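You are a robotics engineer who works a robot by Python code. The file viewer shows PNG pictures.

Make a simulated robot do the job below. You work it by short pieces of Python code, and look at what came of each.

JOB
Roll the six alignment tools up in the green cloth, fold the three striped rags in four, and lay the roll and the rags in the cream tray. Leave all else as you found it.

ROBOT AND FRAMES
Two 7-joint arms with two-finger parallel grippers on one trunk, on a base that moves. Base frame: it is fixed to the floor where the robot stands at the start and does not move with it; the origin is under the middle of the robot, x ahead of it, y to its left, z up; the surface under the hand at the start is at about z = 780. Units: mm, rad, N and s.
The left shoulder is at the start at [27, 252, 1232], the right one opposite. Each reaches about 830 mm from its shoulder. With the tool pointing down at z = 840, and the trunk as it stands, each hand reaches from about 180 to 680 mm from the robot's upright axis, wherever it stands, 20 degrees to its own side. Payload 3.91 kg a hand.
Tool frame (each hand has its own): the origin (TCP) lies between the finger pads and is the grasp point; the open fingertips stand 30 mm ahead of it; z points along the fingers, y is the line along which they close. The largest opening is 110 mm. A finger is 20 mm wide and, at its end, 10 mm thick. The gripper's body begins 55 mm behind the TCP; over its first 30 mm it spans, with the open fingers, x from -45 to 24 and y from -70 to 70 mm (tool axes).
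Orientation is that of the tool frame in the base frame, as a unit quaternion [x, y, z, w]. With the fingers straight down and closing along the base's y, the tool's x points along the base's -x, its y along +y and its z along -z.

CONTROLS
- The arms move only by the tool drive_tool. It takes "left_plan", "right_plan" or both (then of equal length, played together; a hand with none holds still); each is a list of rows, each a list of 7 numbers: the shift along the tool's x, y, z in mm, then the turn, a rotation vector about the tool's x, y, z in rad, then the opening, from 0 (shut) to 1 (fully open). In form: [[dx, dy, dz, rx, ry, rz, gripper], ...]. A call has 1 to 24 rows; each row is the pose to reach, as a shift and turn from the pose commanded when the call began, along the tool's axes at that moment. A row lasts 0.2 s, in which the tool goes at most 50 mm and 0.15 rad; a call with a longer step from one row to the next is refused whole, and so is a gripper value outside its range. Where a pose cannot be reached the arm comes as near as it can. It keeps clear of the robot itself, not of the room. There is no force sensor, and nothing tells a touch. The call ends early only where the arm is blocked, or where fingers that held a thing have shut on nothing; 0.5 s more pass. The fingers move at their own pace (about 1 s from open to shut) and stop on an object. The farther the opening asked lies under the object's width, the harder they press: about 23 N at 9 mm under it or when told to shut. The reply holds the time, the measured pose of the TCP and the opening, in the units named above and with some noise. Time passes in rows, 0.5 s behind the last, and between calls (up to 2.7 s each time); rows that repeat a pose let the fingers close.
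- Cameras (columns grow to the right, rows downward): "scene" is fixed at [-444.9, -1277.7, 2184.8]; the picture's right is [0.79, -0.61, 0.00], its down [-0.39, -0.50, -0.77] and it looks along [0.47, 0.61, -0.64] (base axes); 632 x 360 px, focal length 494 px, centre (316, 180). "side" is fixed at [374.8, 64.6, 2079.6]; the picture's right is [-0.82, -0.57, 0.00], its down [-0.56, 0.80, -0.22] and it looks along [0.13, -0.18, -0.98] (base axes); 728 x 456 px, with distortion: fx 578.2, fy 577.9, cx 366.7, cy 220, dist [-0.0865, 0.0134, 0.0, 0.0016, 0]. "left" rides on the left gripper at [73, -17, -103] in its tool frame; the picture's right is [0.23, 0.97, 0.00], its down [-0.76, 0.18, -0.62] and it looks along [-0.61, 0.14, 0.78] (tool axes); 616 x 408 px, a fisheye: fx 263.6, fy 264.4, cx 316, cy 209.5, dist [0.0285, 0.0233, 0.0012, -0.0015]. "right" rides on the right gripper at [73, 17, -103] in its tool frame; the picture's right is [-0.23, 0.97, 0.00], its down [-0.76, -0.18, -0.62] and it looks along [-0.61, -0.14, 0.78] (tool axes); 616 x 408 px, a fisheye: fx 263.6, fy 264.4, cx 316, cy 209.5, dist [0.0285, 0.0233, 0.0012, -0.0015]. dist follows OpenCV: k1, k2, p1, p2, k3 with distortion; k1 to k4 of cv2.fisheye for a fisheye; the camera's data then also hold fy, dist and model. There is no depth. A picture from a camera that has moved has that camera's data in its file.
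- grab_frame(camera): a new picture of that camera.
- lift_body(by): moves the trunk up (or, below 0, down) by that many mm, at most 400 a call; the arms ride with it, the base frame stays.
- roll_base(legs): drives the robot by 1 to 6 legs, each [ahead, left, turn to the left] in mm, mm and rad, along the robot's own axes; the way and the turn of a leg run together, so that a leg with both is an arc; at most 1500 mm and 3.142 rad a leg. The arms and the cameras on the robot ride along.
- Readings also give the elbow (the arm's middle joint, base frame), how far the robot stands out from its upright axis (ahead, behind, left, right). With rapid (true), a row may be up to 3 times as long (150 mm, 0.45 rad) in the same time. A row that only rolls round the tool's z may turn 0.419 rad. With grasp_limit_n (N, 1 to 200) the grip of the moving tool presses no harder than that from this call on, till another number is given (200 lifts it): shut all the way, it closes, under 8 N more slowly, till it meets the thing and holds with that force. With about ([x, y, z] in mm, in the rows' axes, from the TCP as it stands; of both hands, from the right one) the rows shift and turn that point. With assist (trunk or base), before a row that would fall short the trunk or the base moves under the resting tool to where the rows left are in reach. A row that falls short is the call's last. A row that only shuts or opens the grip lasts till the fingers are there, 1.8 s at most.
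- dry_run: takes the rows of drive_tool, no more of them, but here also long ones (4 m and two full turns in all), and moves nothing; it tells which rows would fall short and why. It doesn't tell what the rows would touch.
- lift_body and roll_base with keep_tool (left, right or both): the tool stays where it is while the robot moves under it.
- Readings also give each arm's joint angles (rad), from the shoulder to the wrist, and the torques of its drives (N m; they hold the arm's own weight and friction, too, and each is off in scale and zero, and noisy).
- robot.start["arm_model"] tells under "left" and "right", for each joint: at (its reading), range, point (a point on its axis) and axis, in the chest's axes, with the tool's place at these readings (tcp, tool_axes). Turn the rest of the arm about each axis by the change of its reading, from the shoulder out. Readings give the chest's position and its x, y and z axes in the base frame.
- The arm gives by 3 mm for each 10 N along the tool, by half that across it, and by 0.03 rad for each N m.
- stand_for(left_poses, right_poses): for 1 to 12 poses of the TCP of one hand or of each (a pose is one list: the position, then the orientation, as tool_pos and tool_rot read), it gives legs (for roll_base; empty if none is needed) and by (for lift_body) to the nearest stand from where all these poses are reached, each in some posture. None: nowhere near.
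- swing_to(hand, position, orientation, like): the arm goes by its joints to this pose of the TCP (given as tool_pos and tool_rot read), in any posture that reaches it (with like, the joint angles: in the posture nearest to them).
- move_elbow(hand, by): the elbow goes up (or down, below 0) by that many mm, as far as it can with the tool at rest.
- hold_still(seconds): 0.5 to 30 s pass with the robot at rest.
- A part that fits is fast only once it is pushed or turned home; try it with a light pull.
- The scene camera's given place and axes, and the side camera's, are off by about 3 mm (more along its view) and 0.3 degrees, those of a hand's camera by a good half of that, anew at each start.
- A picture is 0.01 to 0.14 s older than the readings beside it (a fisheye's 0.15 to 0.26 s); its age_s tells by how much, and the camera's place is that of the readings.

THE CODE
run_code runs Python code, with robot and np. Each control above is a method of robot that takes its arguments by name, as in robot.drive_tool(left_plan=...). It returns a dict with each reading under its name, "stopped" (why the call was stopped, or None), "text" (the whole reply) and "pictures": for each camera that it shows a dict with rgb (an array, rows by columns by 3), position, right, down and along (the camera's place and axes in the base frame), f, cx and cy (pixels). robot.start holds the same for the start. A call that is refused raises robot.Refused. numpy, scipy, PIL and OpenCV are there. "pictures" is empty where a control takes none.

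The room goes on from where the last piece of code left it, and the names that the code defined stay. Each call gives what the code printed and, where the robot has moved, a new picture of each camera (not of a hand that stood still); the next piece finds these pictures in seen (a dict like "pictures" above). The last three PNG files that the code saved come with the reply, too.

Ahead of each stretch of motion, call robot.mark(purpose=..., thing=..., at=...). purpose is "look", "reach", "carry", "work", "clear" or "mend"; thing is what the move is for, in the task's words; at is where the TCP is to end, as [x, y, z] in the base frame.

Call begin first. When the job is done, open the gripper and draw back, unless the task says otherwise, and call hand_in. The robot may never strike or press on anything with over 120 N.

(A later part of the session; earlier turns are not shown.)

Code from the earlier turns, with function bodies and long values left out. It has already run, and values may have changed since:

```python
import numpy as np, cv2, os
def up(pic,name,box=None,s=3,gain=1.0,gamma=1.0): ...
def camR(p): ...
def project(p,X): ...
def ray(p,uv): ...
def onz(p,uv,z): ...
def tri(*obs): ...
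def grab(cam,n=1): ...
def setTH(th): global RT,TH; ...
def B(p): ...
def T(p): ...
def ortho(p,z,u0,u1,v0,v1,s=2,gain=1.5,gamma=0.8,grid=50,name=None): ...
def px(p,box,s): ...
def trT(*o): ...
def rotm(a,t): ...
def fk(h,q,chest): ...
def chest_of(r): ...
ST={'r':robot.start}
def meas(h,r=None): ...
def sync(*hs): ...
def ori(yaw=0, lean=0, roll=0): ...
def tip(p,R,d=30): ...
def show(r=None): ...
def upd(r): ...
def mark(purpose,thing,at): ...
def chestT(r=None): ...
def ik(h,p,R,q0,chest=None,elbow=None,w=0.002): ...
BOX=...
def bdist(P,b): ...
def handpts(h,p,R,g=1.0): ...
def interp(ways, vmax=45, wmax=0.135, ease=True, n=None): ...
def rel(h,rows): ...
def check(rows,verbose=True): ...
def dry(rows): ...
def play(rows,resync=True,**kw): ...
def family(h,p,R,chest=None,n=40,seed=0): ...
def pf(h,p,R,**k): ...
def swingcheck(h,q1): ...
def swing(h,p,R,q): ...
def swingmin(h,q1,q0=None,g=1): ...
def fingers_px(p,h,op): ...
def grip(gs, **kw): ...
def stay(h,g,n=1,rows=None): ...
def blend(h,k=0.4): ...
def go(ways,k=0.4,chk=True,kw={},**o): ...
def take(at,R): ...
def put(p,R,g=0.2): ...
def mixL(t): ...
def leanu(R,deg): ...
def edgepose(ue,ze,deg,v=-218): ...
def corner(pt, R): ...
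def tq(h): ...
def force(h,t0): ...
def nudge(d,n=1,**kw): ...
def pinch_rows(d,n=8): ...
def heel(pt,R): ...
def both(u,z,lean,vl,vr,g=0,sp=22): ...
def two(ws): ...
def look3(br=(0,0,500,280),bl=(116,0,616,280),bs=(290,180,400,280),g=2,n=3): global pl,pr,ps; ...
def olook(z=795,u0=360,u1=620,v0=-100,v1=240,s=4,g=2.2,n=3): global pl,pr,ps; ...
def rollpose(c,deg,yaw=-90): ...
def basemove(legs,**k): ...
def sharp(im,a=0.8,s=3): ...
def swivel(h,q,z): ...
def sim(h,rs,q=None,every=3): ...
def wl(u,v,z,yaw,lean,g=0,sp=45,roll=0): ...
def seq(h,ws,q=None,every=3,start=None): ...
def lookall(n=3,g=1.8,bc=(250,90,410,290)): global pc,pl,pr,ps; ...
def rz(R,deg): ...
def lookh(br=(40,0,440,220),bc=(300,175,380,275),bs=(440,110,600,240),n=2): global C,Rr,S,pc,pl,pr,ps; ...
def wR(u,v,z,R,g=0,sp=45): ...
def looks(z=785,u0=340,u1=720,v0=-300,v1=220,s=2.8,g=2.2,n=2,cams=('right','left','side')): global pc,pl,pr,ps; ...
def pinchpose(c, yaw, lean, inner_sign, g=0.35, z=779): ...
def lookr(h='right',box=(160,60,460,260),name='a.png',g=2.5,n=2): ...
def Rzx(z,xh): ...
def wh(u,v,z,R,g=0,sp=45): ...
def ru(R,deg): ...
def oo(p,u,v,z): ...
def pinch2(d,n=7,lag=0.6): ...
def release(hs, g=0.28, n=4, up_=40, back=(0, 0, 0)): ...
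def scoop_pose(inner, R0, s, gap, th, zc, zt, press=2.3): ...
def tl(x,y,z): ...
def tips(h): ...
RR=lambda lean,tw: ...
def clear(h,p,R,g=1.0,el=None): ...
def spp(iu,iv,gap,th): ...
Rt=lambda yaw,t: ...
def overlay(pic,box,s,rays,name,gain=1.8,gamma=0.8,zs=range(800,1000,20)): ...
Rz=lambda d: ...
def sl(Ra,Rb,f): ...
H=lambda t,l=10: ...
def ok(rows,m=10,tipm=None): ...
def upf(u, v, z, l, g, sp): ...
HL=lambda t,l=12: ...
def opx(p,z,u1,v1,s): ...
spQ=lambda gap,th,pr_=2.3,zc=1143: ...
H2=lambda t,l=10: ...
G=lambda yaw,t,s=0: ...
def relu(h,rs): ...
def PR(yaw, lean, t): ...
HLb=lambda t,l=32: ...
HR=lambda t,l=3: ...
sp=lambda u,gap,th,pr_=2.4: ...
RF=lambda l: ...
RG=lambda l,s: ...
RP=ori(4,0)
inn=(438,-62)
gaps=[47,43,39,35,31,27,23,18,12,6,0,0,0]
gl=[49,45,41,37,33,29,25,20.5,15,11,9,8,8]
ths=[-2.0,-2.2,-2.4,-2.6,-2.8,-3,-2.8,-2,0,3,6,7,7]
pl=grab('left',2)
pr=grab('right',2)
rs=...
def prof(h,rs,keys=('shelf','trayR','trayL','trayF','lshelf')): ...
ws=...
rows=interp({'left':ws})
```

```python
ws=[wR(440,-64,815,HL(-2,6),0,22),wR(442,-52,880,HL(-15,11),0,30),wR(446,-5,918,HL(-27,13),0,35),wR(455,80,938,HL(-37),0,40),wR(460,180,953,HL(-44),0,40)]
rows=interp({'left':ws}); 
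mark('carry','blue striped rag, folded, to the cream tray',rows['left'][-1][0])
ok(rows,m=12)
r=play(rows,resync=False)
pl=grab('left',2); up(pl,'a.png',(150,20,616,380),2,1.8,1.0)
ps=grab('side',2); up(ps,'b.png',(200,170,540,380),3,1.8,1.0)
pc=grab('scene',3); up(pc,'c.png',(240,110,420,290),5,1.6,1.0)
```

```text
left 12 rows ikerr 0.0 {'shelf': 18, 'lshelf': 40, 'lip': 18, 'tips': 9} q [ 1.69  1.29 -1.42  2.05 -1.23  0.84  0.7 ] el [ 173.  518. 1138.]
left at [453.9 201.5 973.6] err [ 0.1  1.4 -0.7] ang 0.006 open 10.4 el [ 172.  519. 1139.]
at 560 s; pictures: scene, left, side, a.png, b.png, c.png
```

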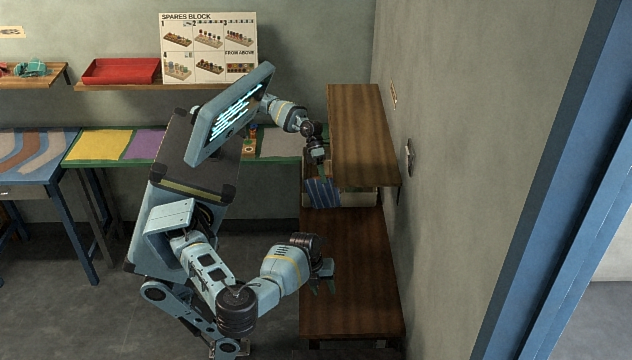

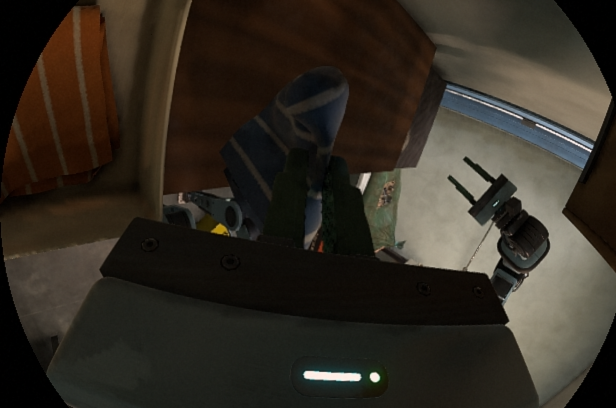

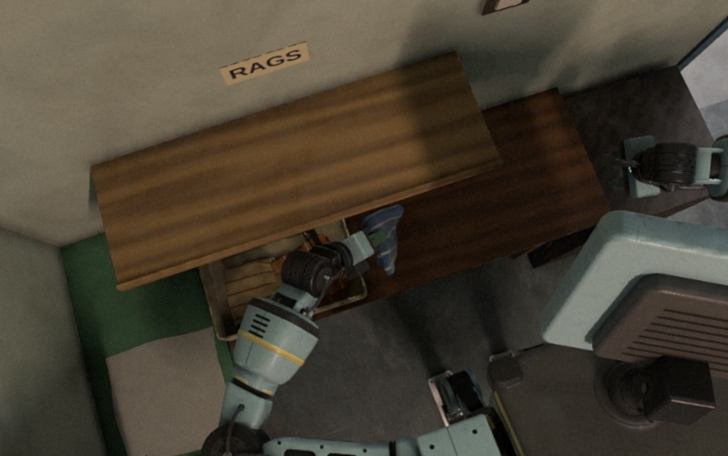

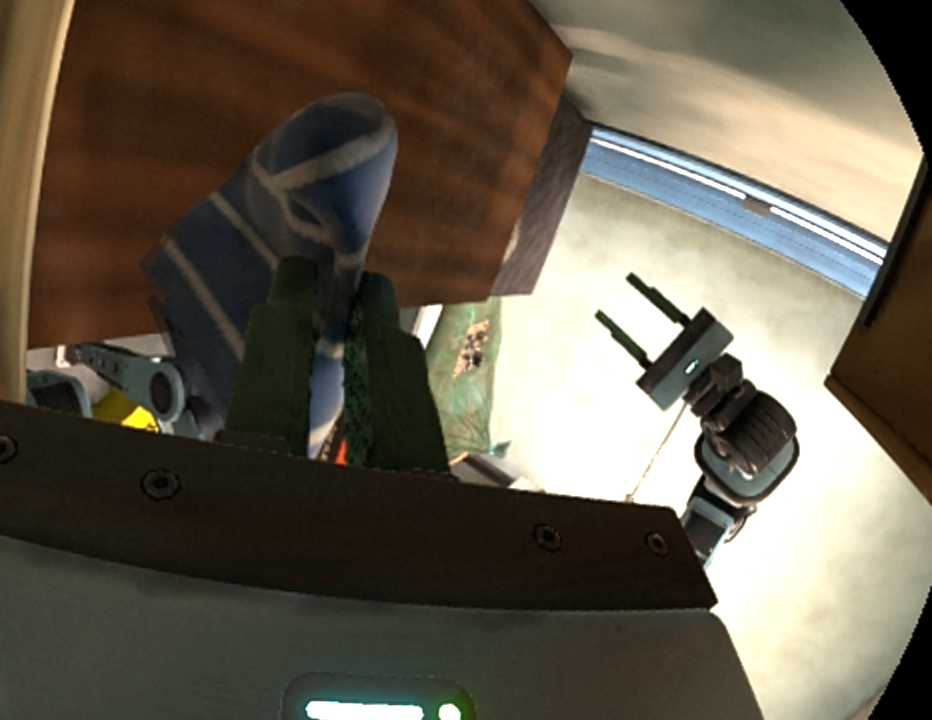

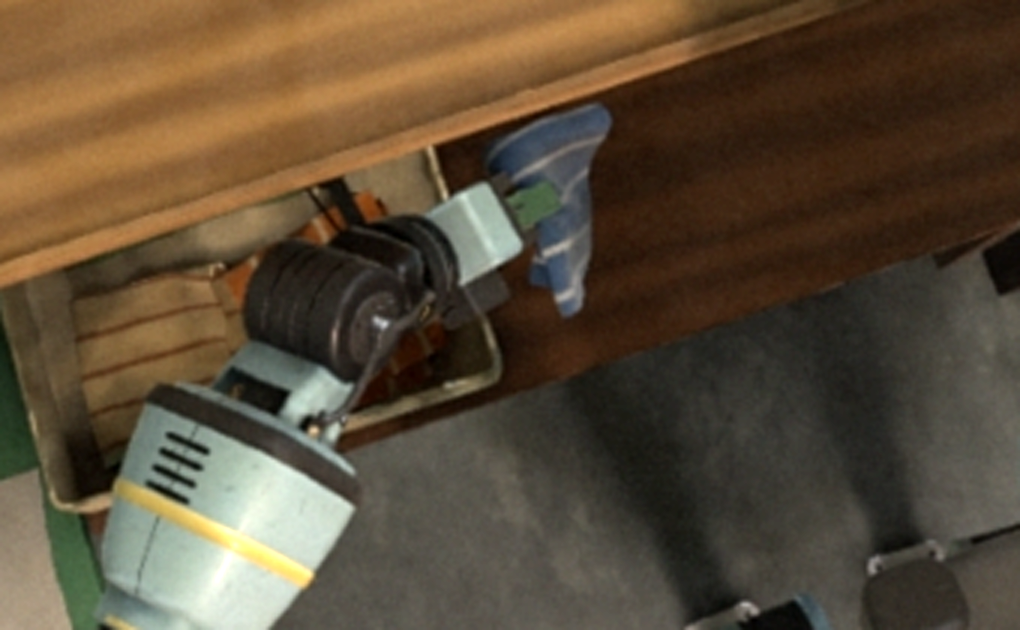

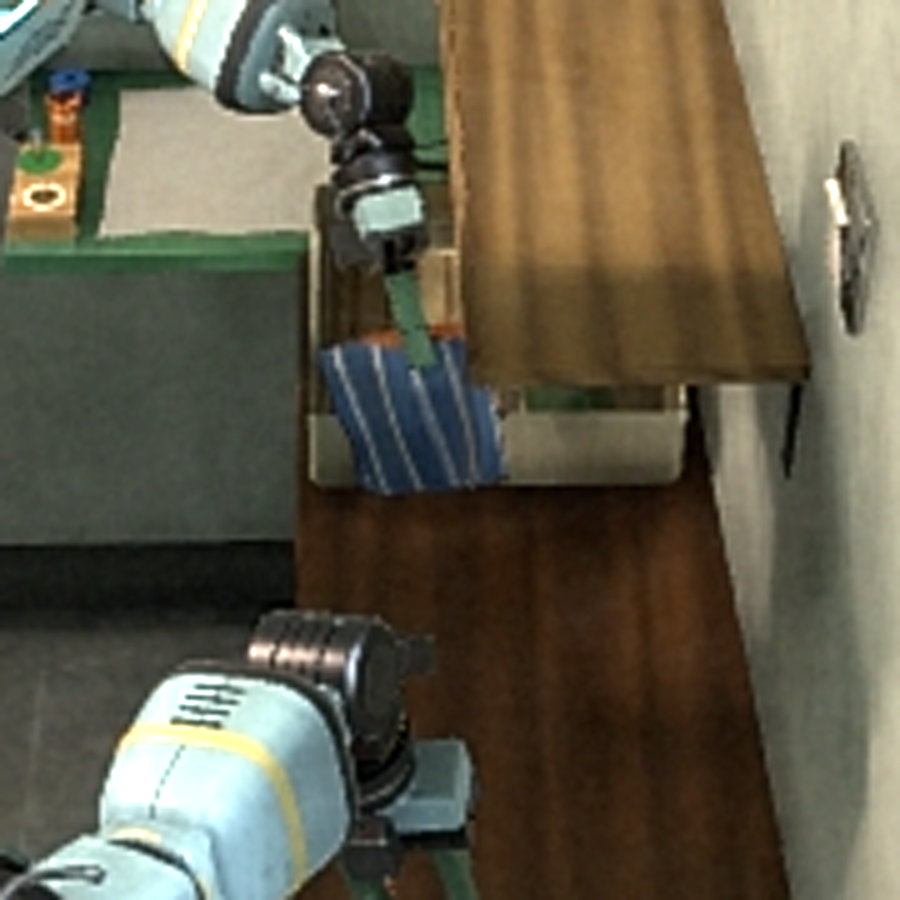

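```python
S=px(ps,(200,170,540,380),3); C=px(pc,(240,110,420,290),5); L=px(pl,(150,20,616,380),2)
print('far bottom',trT(S(605,110),C(505,478)))
print('near top',trT(S(570,315),C(323,350)))
print('near bottom',trT(S(535,283),C(368,490)), trT(L(143,263),C(368,490)), trT(L(143,263),S(535,283)))
print('far bottom2',trT(L(385,105),C(505,478)), trT(L(385,105),S(605,110)))
up(ps,'a.png',(340,190,420,290),9,2.0,1.0)
up(pc,'b.png',(290,165,360,220),12,1.8,1.0)
up(pl,'c.png',(200,50,380,250),5,2.6,1.0)
```

```text
far bottom (array([522.2, 113.4, 901.6]), [[-0.1, -0.3], [-0.2, 0.0]])
near top (array([384.4, 188.3, 969.5]), [[0.1, 0.3], [0.1, -0.0]])
near bottom (array([425.1, 192.7, 819.4]), [[1.3, 2.9], [1.7, -0.3]]) (array([422.5, 173.5, 833.5]), [[-1.1, 4.9], [1.1, 0.3]]) (array([431.5, 191.5, 856.8]), [[-5.7, 4.9], [1.2, -2.6]])
far bottom2 (array([522.8, 115.7, 899.7]), [[0.2, -0.4], [-0.1, 0.0]]) (array([522.5, 112.7, 897.3]), [[-0.1, 0.2], [-0.0, -0.1]])
at 560 s; pictures: a.png, b.png, c.png
```

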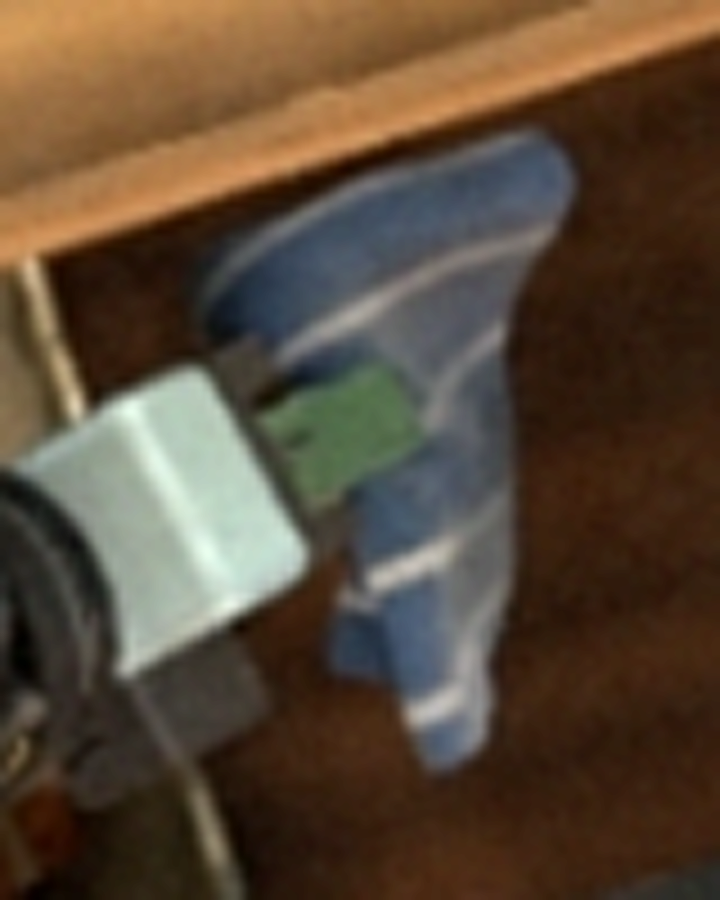

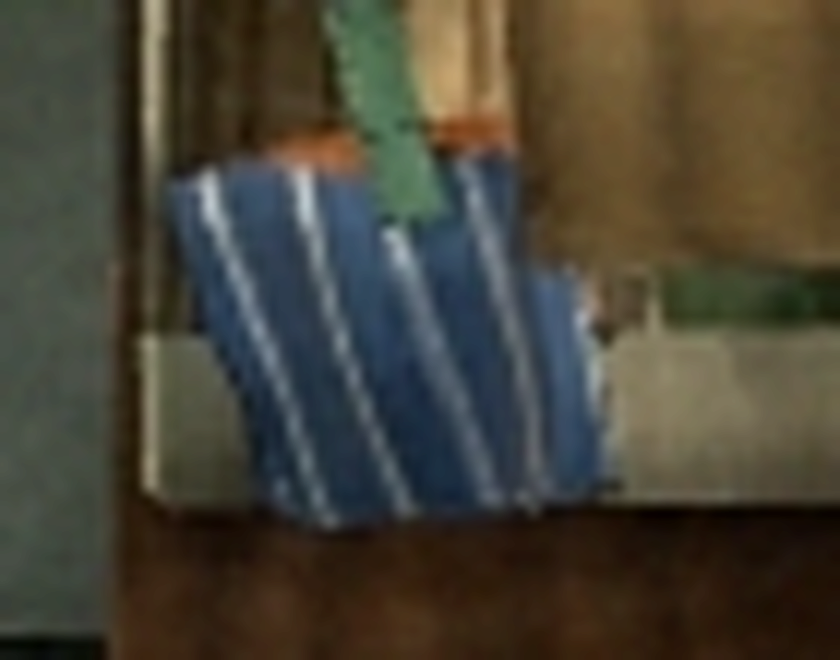

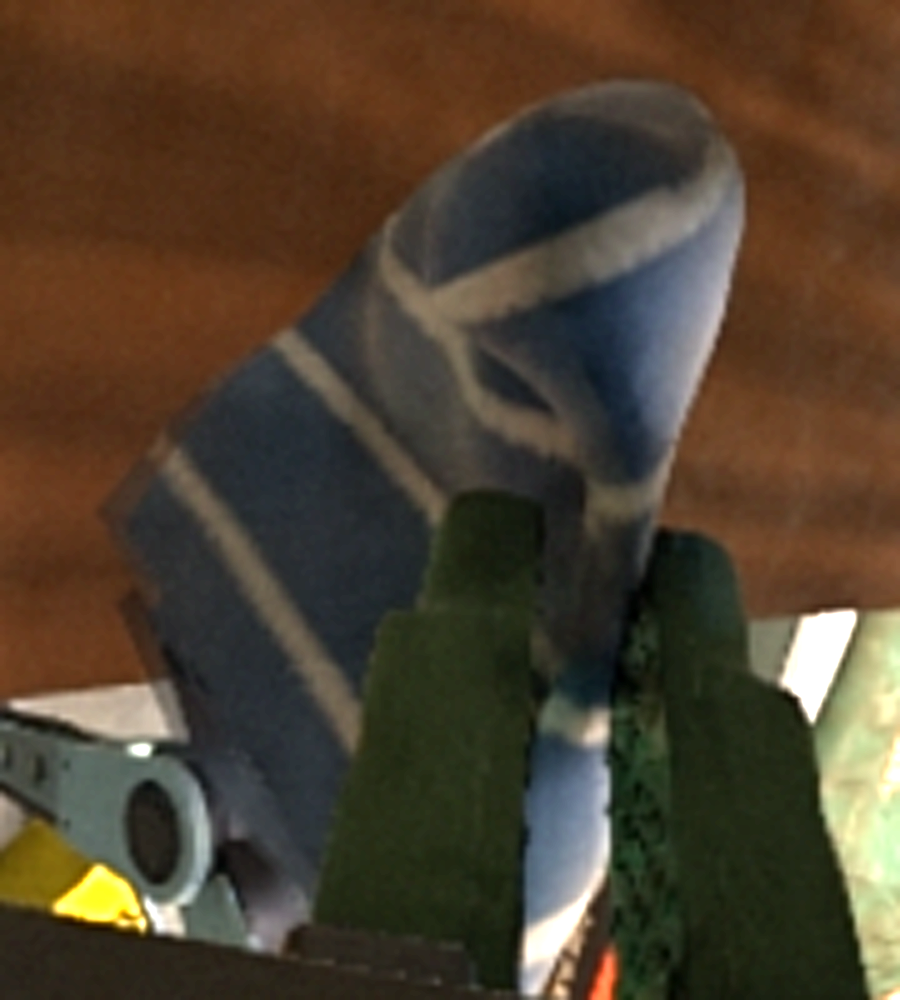

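```python
HY=lambda t,l,y: ru(ori(y,l),t)
ws=[wR(462,250,957,HL(-45),0,35),wR(466,300,938,HY(-43,11,2),0,30),wR(470,338,903,HY(-40,10,1),0,24),wR(472,368,888,HY(-38,9,0),0,20),wR(472,398,871,HY(-36,8,-1),0,20),wR(472,422,848,HY(-34,7,-2),0,18),wR(472,438,826,HY(-33,6,-2),0,15)]
rows=interp({'left':ws}); prof('left',rows['left'],keys=('shelf','trayR','trayL','trayF','lshelf','lip','green'))
print(rows['left'][-1][1][:,0])
```

```text
0 [460. 198. 955.] [ 162.  522. 1142.] {'shelf': 18, 'lshelf': 36, 'lip': 18}
1 [461. 233. 957.] [ 145.  528. 1146.] {'shelf': 17, 'lshelf': 30, 'lip': 17}
2 [463. 264. 955.] [ 135.  531. 1148.] {'shelf': 14, 'lshelf': 27, 'lip': 14}
3 [465. 292. 943.] [ 132.  531. 1148.] {'shelf': 11, 'lshelf': 27, 'lip': 11}
4 [467. 313. 928.] [ 132.  531. 1146.] {'shelf': 10, 'lshelf': 27, 'lip': 10}
5 [469. 330. 910.] [ 135.  530. 1143.] {'shelf': 14, 'lshelf': 28, 'lip': 14}
6 [471. 347. 898.] [ 138.  529. 1140.] {'shelf': 16, 'trayF': 63, 'lshelf': 29, 'lip': 16}
7 [472. 365. 889.] [ 140.  529. 1139.] {'shelf': 18, 'trayF': 60, 'lshelf': 29, 'lip': 18}
8 [472. 383. 880.] [ 143.  528. 1137.] {'shelf': 21, 'trayF': 55, 'lshelf': 30, 'lip': 21}
9 [472. 400. 869.] [ 146.  526. 1134.] {'shelf': 27, 'trayL': 63, 'trayF': 50, 'lshelf': 31, 'lip': 27}
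10 [472. 414. 857.] [ 150.  525. 1130.] {'shelf': 34, 'trayL': 45, 'trayF': 44, 'lshelf': 32, 'lip': 34, 'green': 69}
11 [472. 425. 844.] [ 155.  523. 1126.] {'shelf': 43, 'trayL': 30, 'trayF': 41, 'lshelf': 33, 'lip': 43, 'green': 53}
12 [472. 434. 832.] [ 161.  521. 1122.] {'shelf': 52, 'trayL': 18, 'trayF': 40, 'lshelf': 34, 'lip': 52, 'green': 39}
13 [472. 438. 826.] [ 163.  519. 1120.] {'shelf': 57, 'trayL': 13, 'trayF': 40, 'lshelf': 35, 'lip': 57, 'green': 33}
[0.99391606 0.02782144 0.10656845]
at 560 s; pictures: none, as the robot has not moved
```

```python
ws=[wR(459,250,957,HL(-45),0,32),wR(460,298,938,HY(-44,12,2),0,28),wR(465,335,903,HY(-41,11,1),0,22),wR(469,364,888,HY(-38,10,0),0,18),wR(472,393,871,HY(-36,8,-1),0,18),wR(472,417,849,HY(-34,7,-2),0,16),wR(472,432,828,HY(-33,6,-2),0,13)]
rows=interp({'left':ws})
mark('carry','blue striped rag, folded, into the cream tray',rows['left'][-1][0])
ok(rows,m=14)
r=play(rows,resync=False)
pl=grab('left',3); up(pl,'a.png',(60,0,560,330),2,2.2,1.0)
ps=grab('side',3); up(ps,'b.png',(190,200,390,350),5,2.0,1.0)
pc=grab('scene',3); up(pc,'c.png',(280,130,390,220),8,1.8,1.0)
```

```text
left 15 rows ikerr 0.0 {'shelf': 18, 'trayL': 19, 'trayF': 40, 'lshelf': 25, 'green': 38, 'lip': 18, 'tips': 41} q [ 1.55  1.31 -1.5   1.3  -0.95  1.17 -0.25] el [ 162.  520. 1121.]
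left at [469.4 448.8 851.2] err [ 0.5  0.5 -1.8] ang 0.009 open 10.6 el [ 163.  519. 1120.]
at 563 s; pictures: scene, left, side, a.png, b.png, c.png
```

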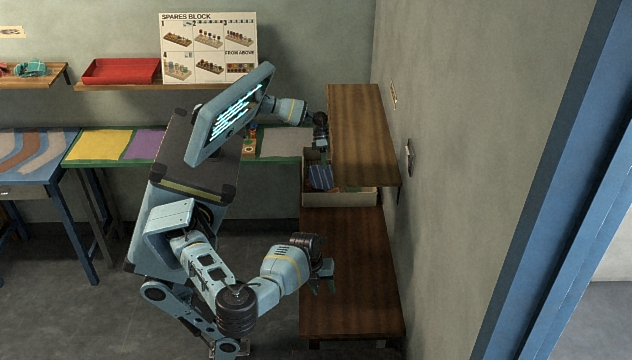

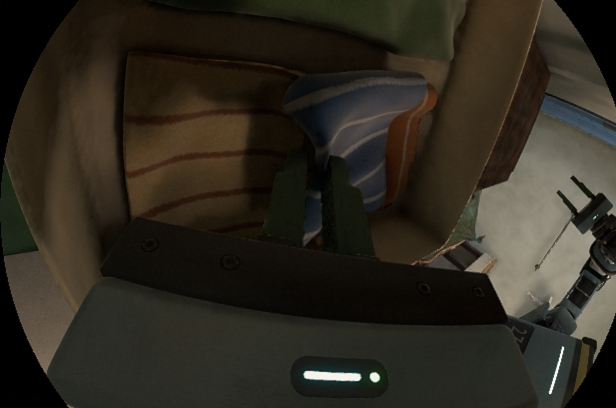

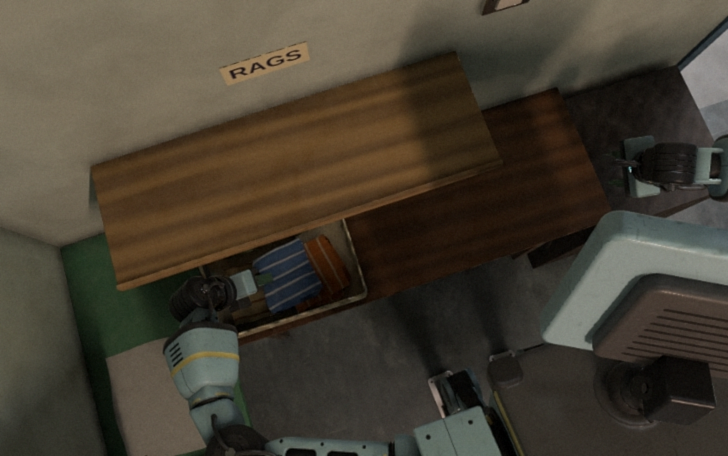

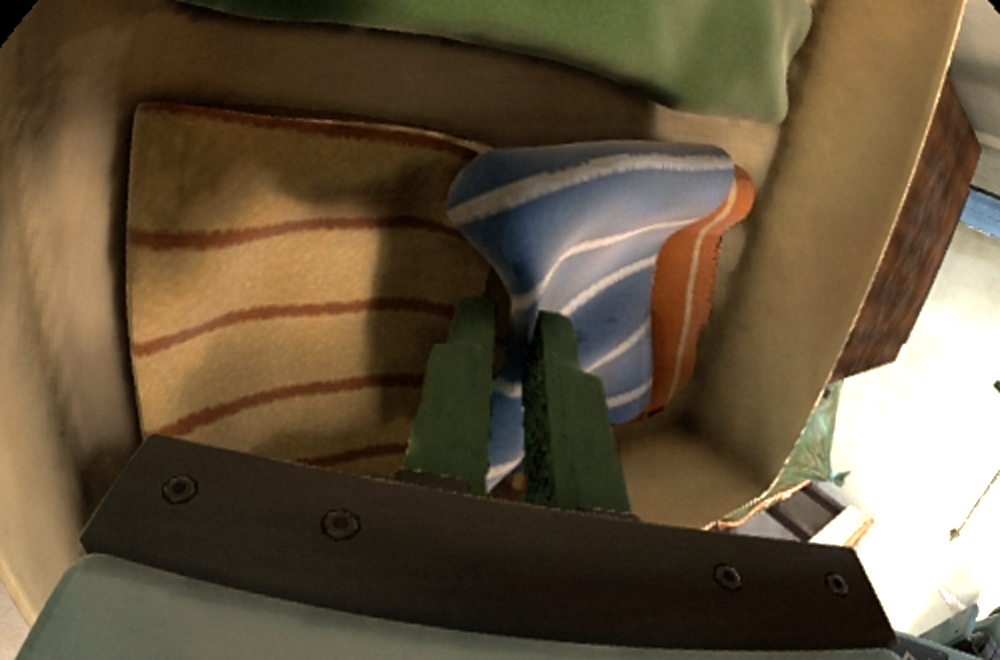

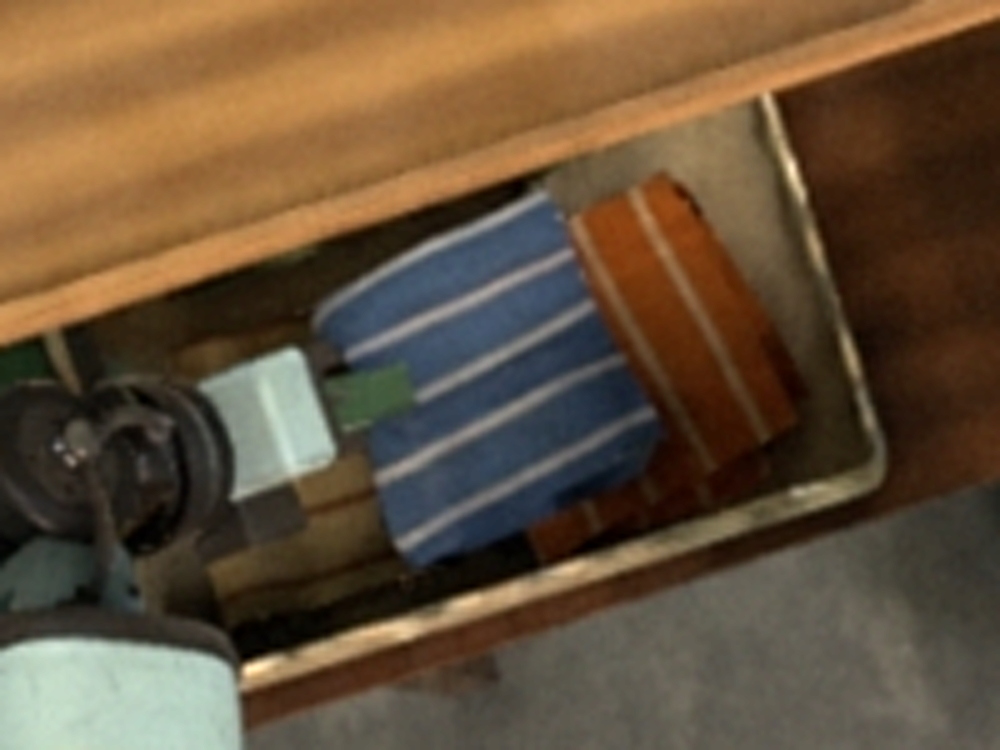

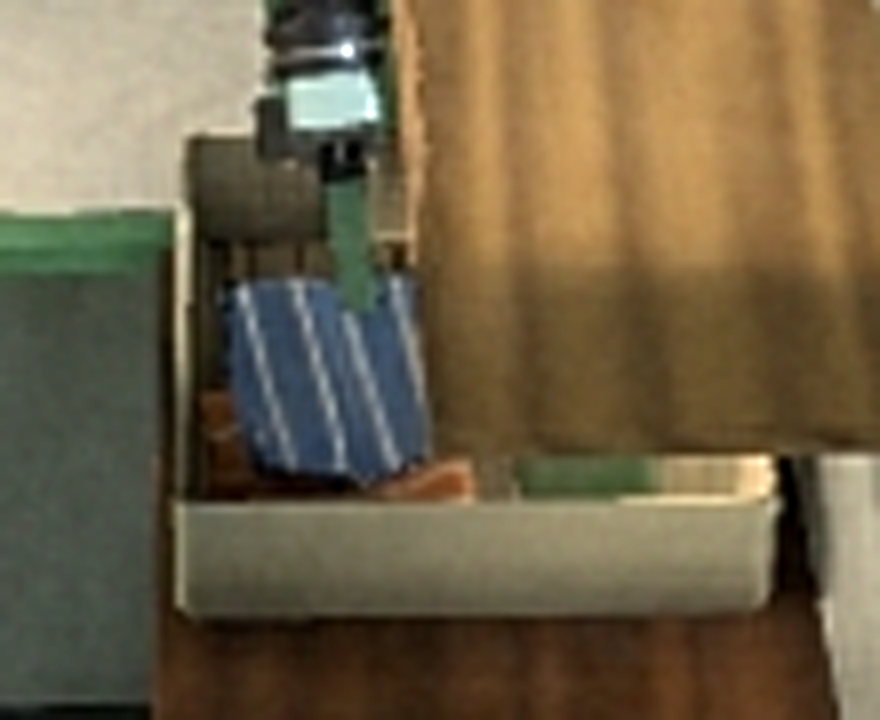

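```python
R1=HY(-33,6,-2)
ws=[wR(472,434,828,R1,0.16,4),wR(472,438,831,R1,0.26,4),wR(472,452,841,HY(-31,6,-2),0.28,9),wR(470,468,866,HY(-29,8,-1),0.28,16),wR(455,470,905,HY(-28,11,0),0.3,25)]
rows=interp({'left':ws}); prof('left',rows['left'],keys=('shelf','trayR','trayL','trayF','lshelf','lip','green'))
print([round(g*110) for _,_,g in rows['left']])
```

```text
0 [472. 433. 828.] [ 162.  520. 1121.] {'shelf': 55, 'trayL': 18, 'trayF': 40, 'lshelf': 35, 'lip': 55, 'green': 37}
1 [472. 436. 829.] [ 162.  520. 1121.] {'shelf': 54, 'trayL': 16, 'trayF': 40, 'lshelf': 34, 'lip': 54, 'green': 36}
2 [472. 440. 832.] [ 162.  520. 1122.] {'shelf': 50, 'trayL': 13, 'trayF': 40, 'lshelf': 34, 'lip': 50, 'green': 37}
3 [472. 447. 837.] [ 161.  521. 1125.] {'shelf': 44, 'trayL': 12, 'trayF': 41, 'lshelf': 33, 'lip': 44, 'green': 40}
4 [472. 455. 844.] [ 158.  522. 1128.] {'shelf': 35, 'trayL': 19, 'trayF': 44, 'lshelf': 30, 'lip': 35, 'green': 47}
5 [471. 465. 856.] [ 151.  525. 1133.] {'shelf': 25, 'trayL': 33, 'trayF': 49, 'lshelf': 26, 'lip': 25, 'green': 60}
6 [469. 469. 872.] [ 141.  529. 1140.] {'shelf': 17, 'trayL': 49, 'trayF': 58, 'lshelf': 22, 'lip': 17}
7 [461. 470. 893.] [ 123.  533. 1149.] {'shelf': 16, 'trayL': 67, 'lshelf': 16, 'lip': 16}
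8 [455. 470. 905.] [ 112.  536. 1153.] {'shelf': 21, 'lshelf': 14, 'lip': 21}
[14, 26, 29, 31, 31, 31, 31, 32, 33]
at 563 s; pictures: none, as the robot has not moved
```

```python
ws=[wR(472,434,828,R1,0.16,4),wR(472,438,831,R1,0.26,4),wR(472,452,842,HY(-31,6,-2),0.28,8),wR(469,466,864,HY(-29,8,-1),0.28,14),wR(455,458,898,HY(-26,11,0),0.32,24),wR(435,415,930,HY(-18,12,0),0.45,30)]
rows=interp({'left':ws}); prof('left',rows['left'],keys=('shelf','trayR','trayL','trayF','lshelf','lip','green'))
mark('clear','blue striped rag, folded, in the cream tray',rows['left'][-1][0])
ok(rows,m=11)
r=play(rows)
pl=grab('left',3); up(pl,'a.png',(60,0,560,330),2,2.2,1.0)
ps=grab('side',3); up(ps,'b.png',(190,200,390,350),5,2.0,1.0)
pc=grab('scene',3); up(pc,'c.png',(280,130,390,220),8,1.8,1.0)
```

```text
0 [472. 433. 828.] [ 162.  520. 1121.] {'shelf': 55, 'trayL': 18, 'trayF': 40, 'lshelf': 35, 'lip': 55, 'green': 37}
1 [472. 436. 830.] [ 162.  520. 1121.] {'shelf': 53, 'trayL': 15, 'trayF': 40, 'lshelf': 34, 'lip': 53, 'green': 36}
2 [472. 441. 833.] [ 162.  520. 1122.] {'shelf': 50, 'trayL': 12, 'trayF': 40, 'lshelf': 34, 'lip': 50, 'green': 37}
3 [472. 447. 837.] [ 161.  521. 1125.] {'shelf': 44, 'trayL': 12, 'trayF': 41, 'lshelf': 33, 'lip': 44, 'green': 40}
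4 [472. 454. 844.] [ 159.  522. 1128.] {'shelf': 36, 'trayL': 19, 'trayF': 44, 'lshelf': 31, 'lip': 36, 'green': 46}
5 [471. 463. 855.] [ 152.  525. 1133.] {'shelf': 27, 'trayL': 31, 'trayF': 47, 'lshelf': 26, 'lip': 27, 'green': 58}
6 [468. 466. 869.] [ 140.  529. 1140.] {'shelf': 19, 'trayL': 46, 'trayF': 55, 'lshelf': 23, 'lip': 19}
7 [459. 461. 891.] [ 118.  534. 1150.] {'shelf': 19, 'trayL': 69, 'lshelf': 19, 'lip': 19}
8 [449. 450. 908.] [ 101.  537. 1158.] {'shelf': 27, 'trayF': 70, 'lshelf': 20, 'lip': 27}
9 [440. 429. 923.] [  90.  539. 1163.] {'shelf': 29, 'lshelf': 19, 'lip': 29}
10 [435. 415. 930.] [  87.  539. 1164.] {'shelf': 20, 'lshelf': 19, 'lip': 20}
left 11 rows ikerr 0.0 {'shelf': 19, 'trayL': 12, 'trayF': 40, 'lshelf': 19, 'green': 36, 'lip': 19, 'tips': 36} q [ 1.72  1.57 -1.4   1.85 -1.35  1.19  0.26] el [  87.  539. 1164.]
left at [429.  425.  955.9] err [ 0.2  0.9 -2. ] ang 0.005 open 49.9 el [  87.  539. 1164.]
at 566 s; pictures: scene, left, side, a.png, b.png, c.png
```

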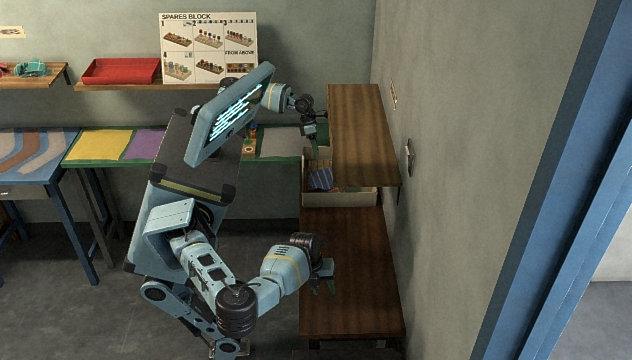

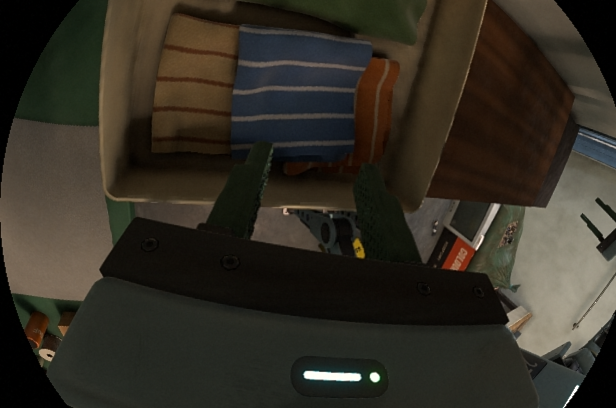

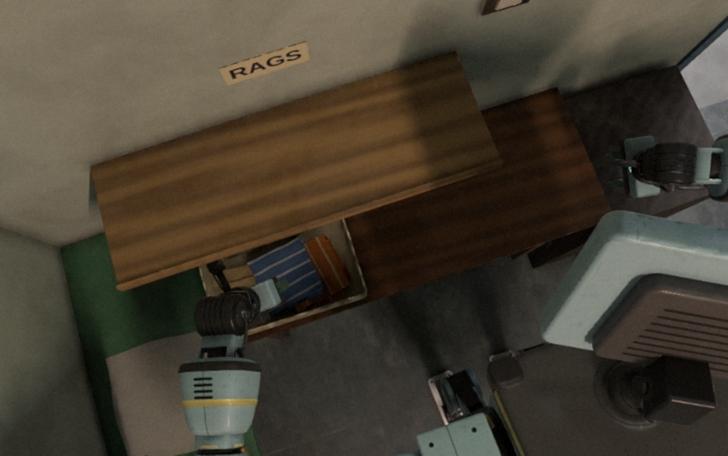

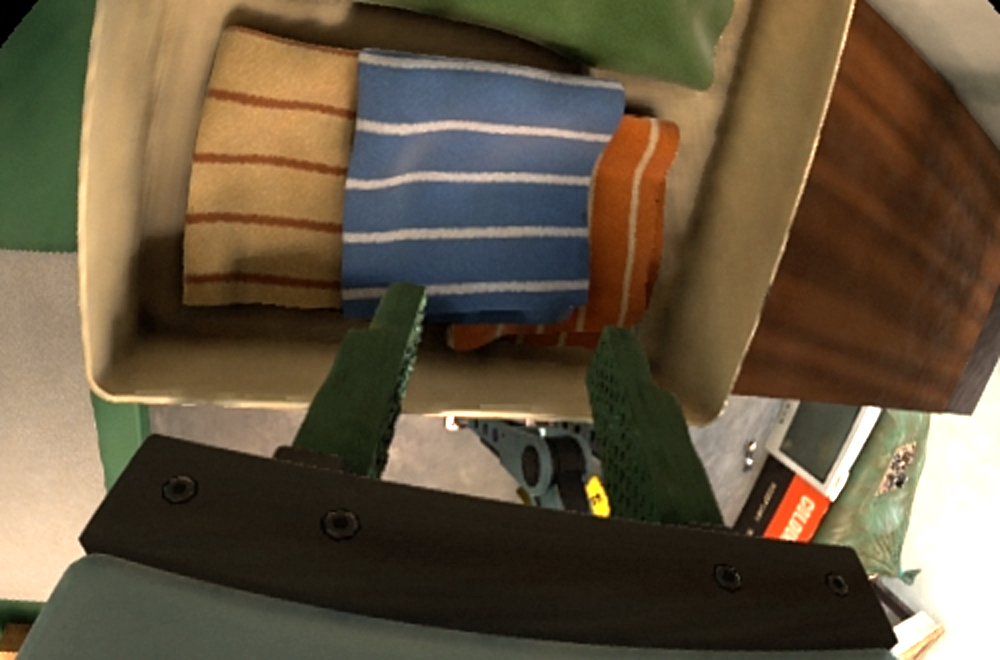

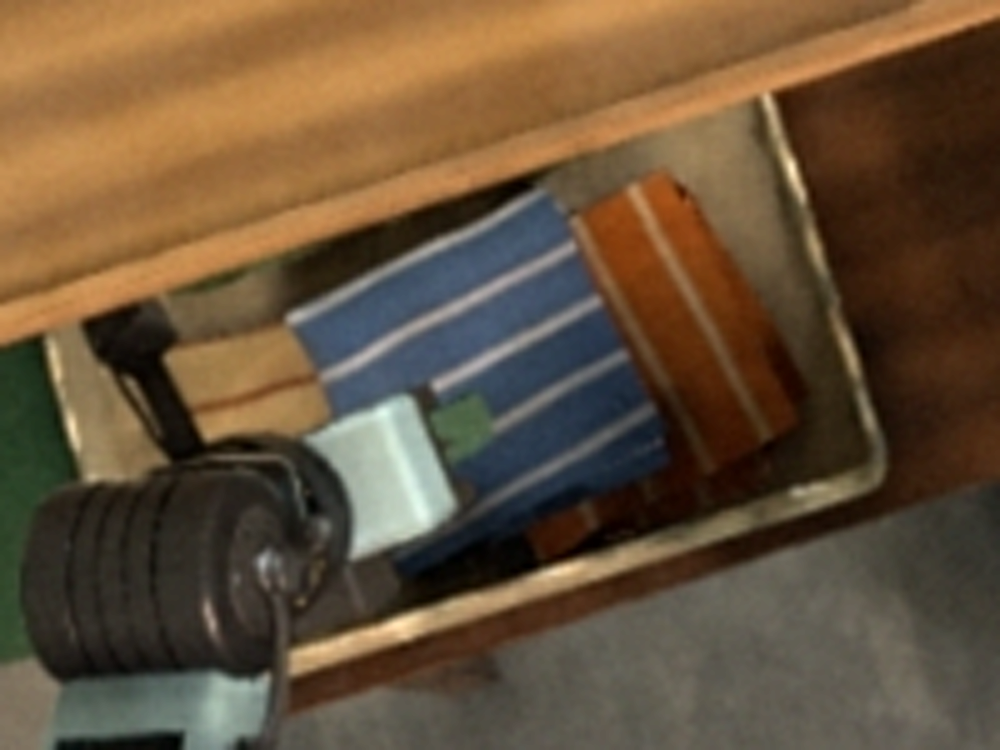

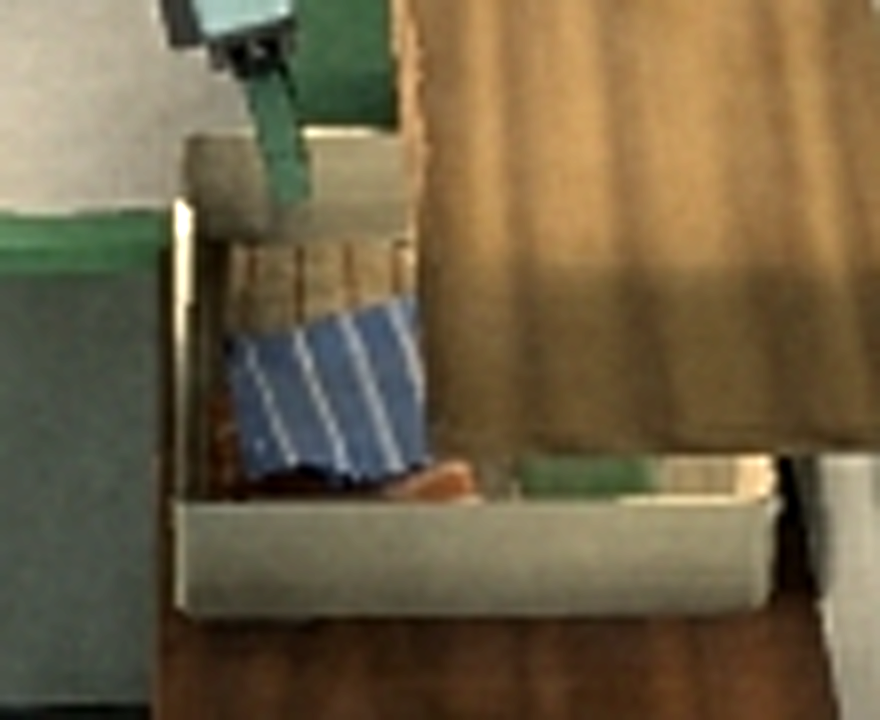

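```python
S=px(ps,(190,200,390,350),5); C=px(pc,(280,130,390,220),8); L=px(pl,(60,0,560,330),2)
print('far left',trT(S(287,317),L(360,48)))
print('far right',trT(S(543,187),L(624,86)))
print('near right',trT(S(667,450),L(588,303)))
print('near left',trT(S(397,575),L(344,316),C(228,340)))
ortho(pl,805,350,620,210,590,s=2.6,gain=2.4,name='a.png')
from PIL import Image
s0=robot.start['pictures']
a=np.hstack([s0['side']['rgb'],ps['rgb']]); Image.fromarray(np.clip(a*1.5,0,255).astype(np.uint8)).save('b.png')
a=np.vstack([s0['scene']['rgb'],pc['rgb']]); Image.fromarray(np.clip(a*1.3,0,255).astype(np.uint8)).resize((632*3//2,720*3//2),Image.LANCZOS).save('c.png')
```

```text
far left (array([520.5, 465.4, 834. ]), [[0.1, 0.4], [0.4, -1.1]])
far right (array([540.1, 342.2, 826.3]), [[0.5, 1.4], [1.0, -3.0]])
near right (array([419.4, 324. , 813.9]), [[0.2, -1.3], [-1.8, 2.0]])
near left (array([399. , 452.5, 799.2]), [[1.9, 1.3], [-1.2, -3.2], [0.2, -0.5]])
at 566 s; pictures: a.png, b.png, c.png
```

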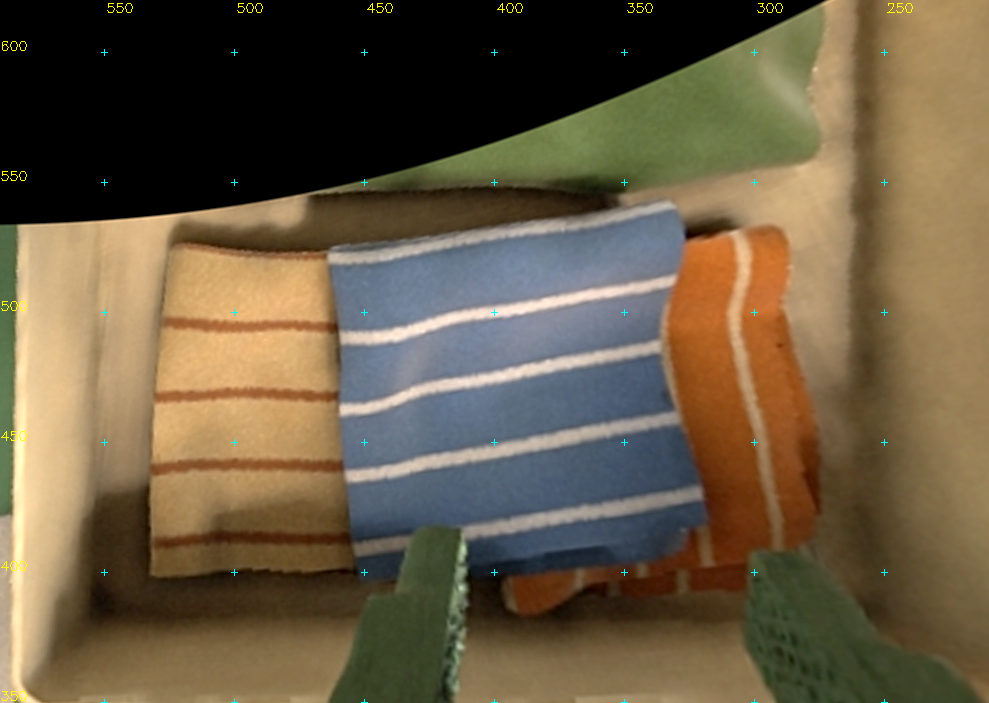

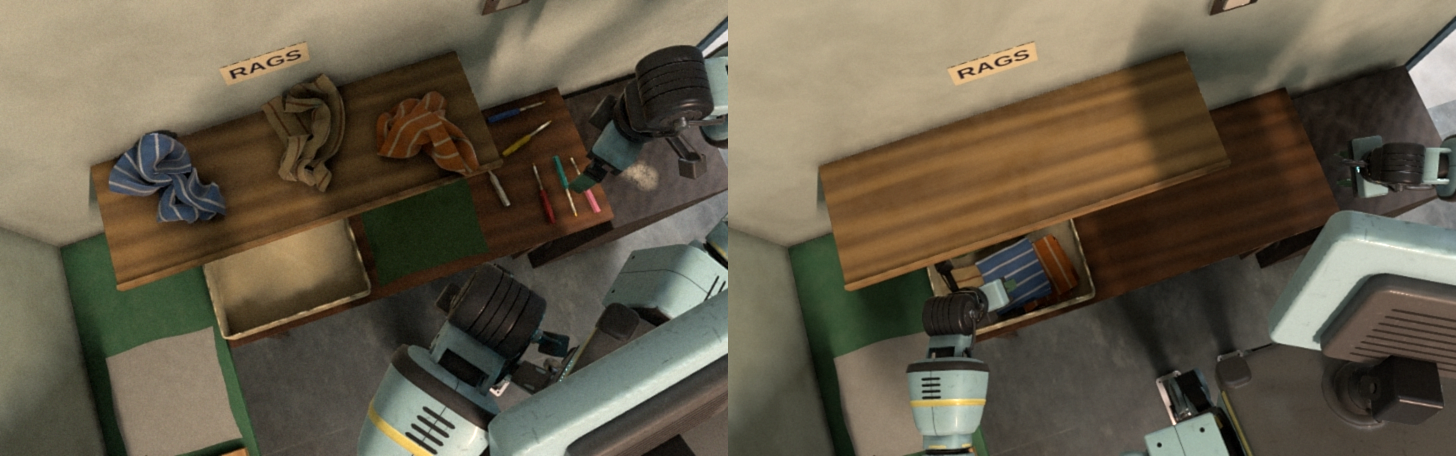

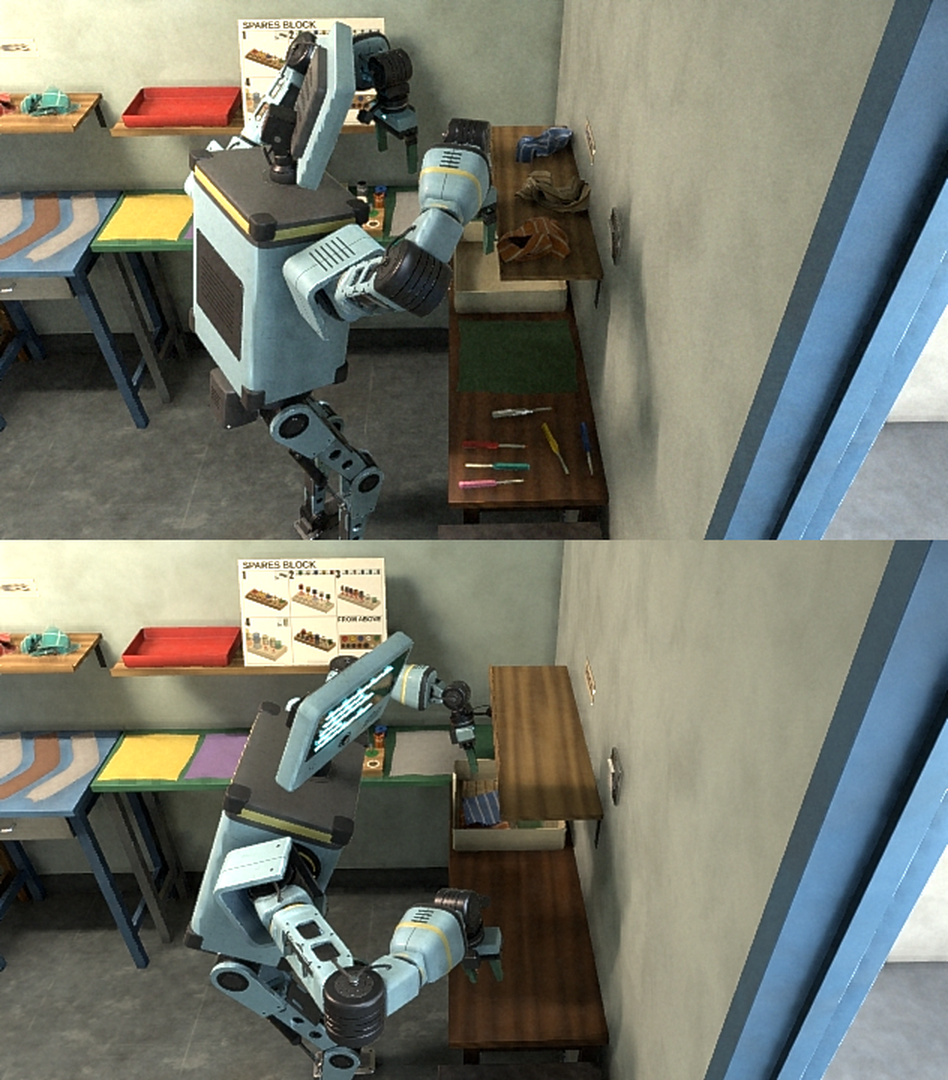

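```python
import cv2
def camview(p,R,pts):
    c=p+R@np.array([73,-17,-103.]); ax=np.array([[0.23,0.97,0],[-0.76,0.18,-0.62],[-0.61,0.14,0.78]])@R.T
    out=[]
    for X in pts:
        d=ax@(np.array(X)-c); th=np.arctan2(np.hypot(d[0],d[1]),d[2]); rr=th*(1+0.0285*th**2+0.0233*th**4)
        n=np.hypot(d[0],d[1]); out.append((round(316+263.6*rr*d[0]/n),round(209.5+264.4*rr*d[1]/n)))
    return c.round(),out
print(chestT()[0] if isinstance(chestT(),tuple) else chestT())
pts=[(640,250,800),(640,530,800),(400,270,800),(400,530,800)]
for tp,R in (((370,300,950),HY(-15,40,0)),((350,280,945),HY(-15,45,0)),((360,250,950),HY(-15,42,5))):
    ws=[wR(*tp,R,0.8,35)]
    rows=interp({'left':ws}); prof('left',rows['left'],keys=('shelf','trayF','lshelf','green'))
    print(camview(rows['left'][-1][0],R,pts)); 
    print(robot.dry_run(left_plan=rel('left',rows['left']))['text'][:200])
```

```text
[  37.26026047  -45.69073199 1175.3       ]
0 [429. 404. 930.] [  74.  540. 1168.] {'shelf': 21, 'lshelf': 18}
1 [416. 381. 934.] [  50.  540. 1175.] {'shelf': 33, 'trayF': 67, 'lshelf': 18}
2 [403. 358. 938.] [  29.  539. 1181.] {'shelf': 55, 'trayF': 66, 'lshelf': 19}
3 [390. 335. 943.] [  12.  537. 1185.] {'trayF': 67, 'lshelf': 21}
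4 [377. 312. 948.] [  -8.  531. 1123.] {'lshelf': 27}
5 [370. 300. 950.] [ -12.  500. 1024.] {}
(array([ 340.,  355., 1089.]), [(339, 12), (148, -48), (293, 164), (72, 116)])
left hand would fall short: row 5, 6 (row 5: joint 4 at its end (1 is at the shoulder); short by 7.0 mm and 0.017 rad; the last pose is in reach with the trunk moved by 50.0 mm; with assist the robot 
0 [427. 402. 929.] [  71.  540. 1169.] {'shelf': 23, 'trayF': 69, 'lshelf': 18}
1 [410. 375. 932.] [  42.  540. 1177.] {'shelf': 41, 'trayF': 63, 'lshelf': 18}
2 [393. 348. 935.] [  18.  538. 1184.] {'trayF': 61, 'lshelf': 20}
3 [376. 321. 939.] [  -3.  535. 1175.] {'trayF': 63, 'lshelf': 23}
4 [359. 294. 943.] [ -27.  517. 1078.] {'trayF': 69, 'lshelf': 46}
5 [350. 280. 945.] [ -40.  482. 1004.] {}
(array([ 308.,  334., 1081.]), [(326, 13), (145, -45), (279, 153), (60, 102)])
left hand would fall short: row 5, 6 (row 5: joint 4 at its end (1 is at the shoulder); short by 32.0 mm and 0.105 rad; the last pose is in reach with the trunk moved by -300.0 mm; with assist the rob
0 [429. 402. 930.] [  76.  540. 1167.] {'shelf': 21, 'lshelf': 18}
1 [417. 374. 933.] [  56.  540. 1173.] {'shelf': 31, 'trayF': 66, 'lshelf': 18}
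2 [404. 346. 936.] [  42.  540. 1177.] {'shelf': 51, 'trayF': 65, 'lshelf': 18}
3 [392. 319. 940.] [  33.  539. 1179.] {'trayF': 66, 'lshelf': 19}
4 [379. 291. 944.] [  27.  530. 1090.] {'trayF': 68, 'lshelf': 30}
5 [366. 264. 948.] [  47.  537. 1121.] {'lshelf': 21}
6 [360. 250. 950.] [  62.  539. 1138.] {'lshelf': 19}
(array([ 324.,  302., 1089.]), [(324, 4), (144, -64), (256, 146), (49, 82)])
left hand would fall short: row 5, 6, 7 (row 5: joint 4 at its end (1 is at the shoulder); short by 13.0 mm and 0.035 rad; the last pose is in reach with the trunk moved by -300.0 mm; with assist the
at 566 s; pictures: scene, side
```

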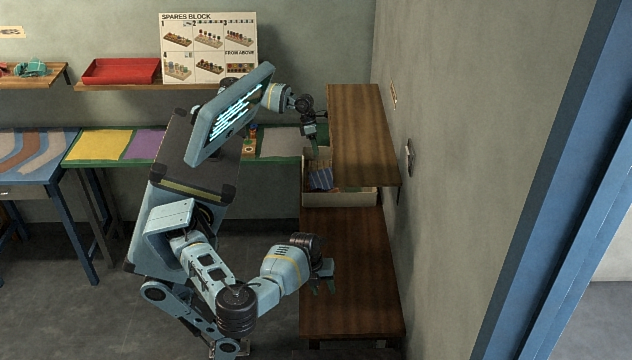

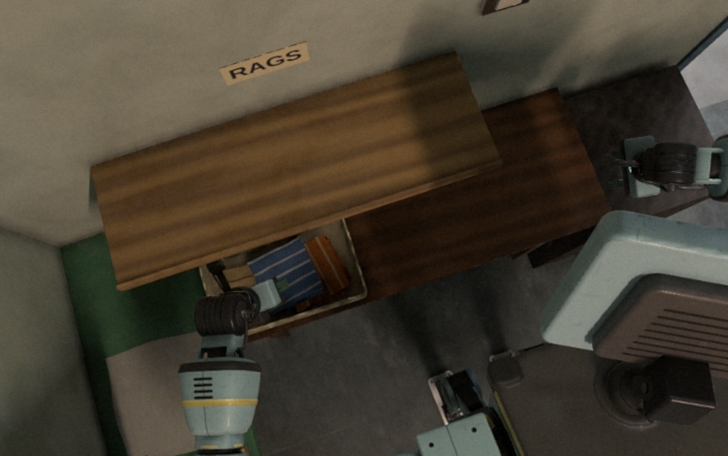

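```python
pts=[(640,255,800),(640,525,800),(400,270,800),(400,530,800)]
for tp,R in (((450,140,925),HY(0,30,0)),((450,140,925),HY(5,33,-10)),((460,130,915),HY(5,35,0)),((450,150,930),HY(10,32,-10))):
    ws=[wR(430,330,935,HY(-12,22,0),0.6,40),wR(*tp,R,0.8,40)]
    rows=interp({'left':ws}); 
    res=check(rows)
    print(camview(rows['left'][-1][0],R,pts)); 
    print(robot.dry_run(left_plan=rel('left',rows['left']))['text'][:160]); print()
```

```text
left 9 rows ikerr 0.0 {'shelf': 18, 'lshelf': 18, 'lip': 18} q [ 1.7   0.88 -1.46  2.38 -2.29  1.57  1.47] el [ 284.  443. 1105.]
(array([ 447.,  157., 1077.]), [(238, -10), (60, -8), (177, 192), (21, 162)])
every row is in reach

left 9 rows ikerr 0.0 {'shelf': 18, 'lshelf': 18, 'lip': 18} q [ 1.7   0.9  -1.48  2.4  -2.35  1.54  1.29] el [ 278.  449. 1105.]
(array([ 442.,  145., 1077.]), [(218, 17), (56, 52), (195, 219), (46, 214)])
every row is in reach

left 9 rows ikerr 0.0 {'shelf': 18, 'lshelf': 18, 'lip': 18} q [ 1.67  0.79 -1.51  2.36 -2.46  1.67  1.49] el [ 301.  421. 1091.]
(array([ 444.,  134., 1067.]), [(236, 13), (74, 19), (174, 212), (31, 177)])
every row is in reach

left 8 rows ikerr 0.0 {'shelf': 18, 'lshelf': 18, 'lip': 18} q [ 1.74  0.88 -1.49  2.39 -2.32  1.63  1.26] el [ 286.  442. 1112.]
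(array([ 445.,  142., 1082.]), [(239, 18), (83, 56), (217, 215), (75, 209)])
every row is in reach
at 566 s; pictures: scene, side
```

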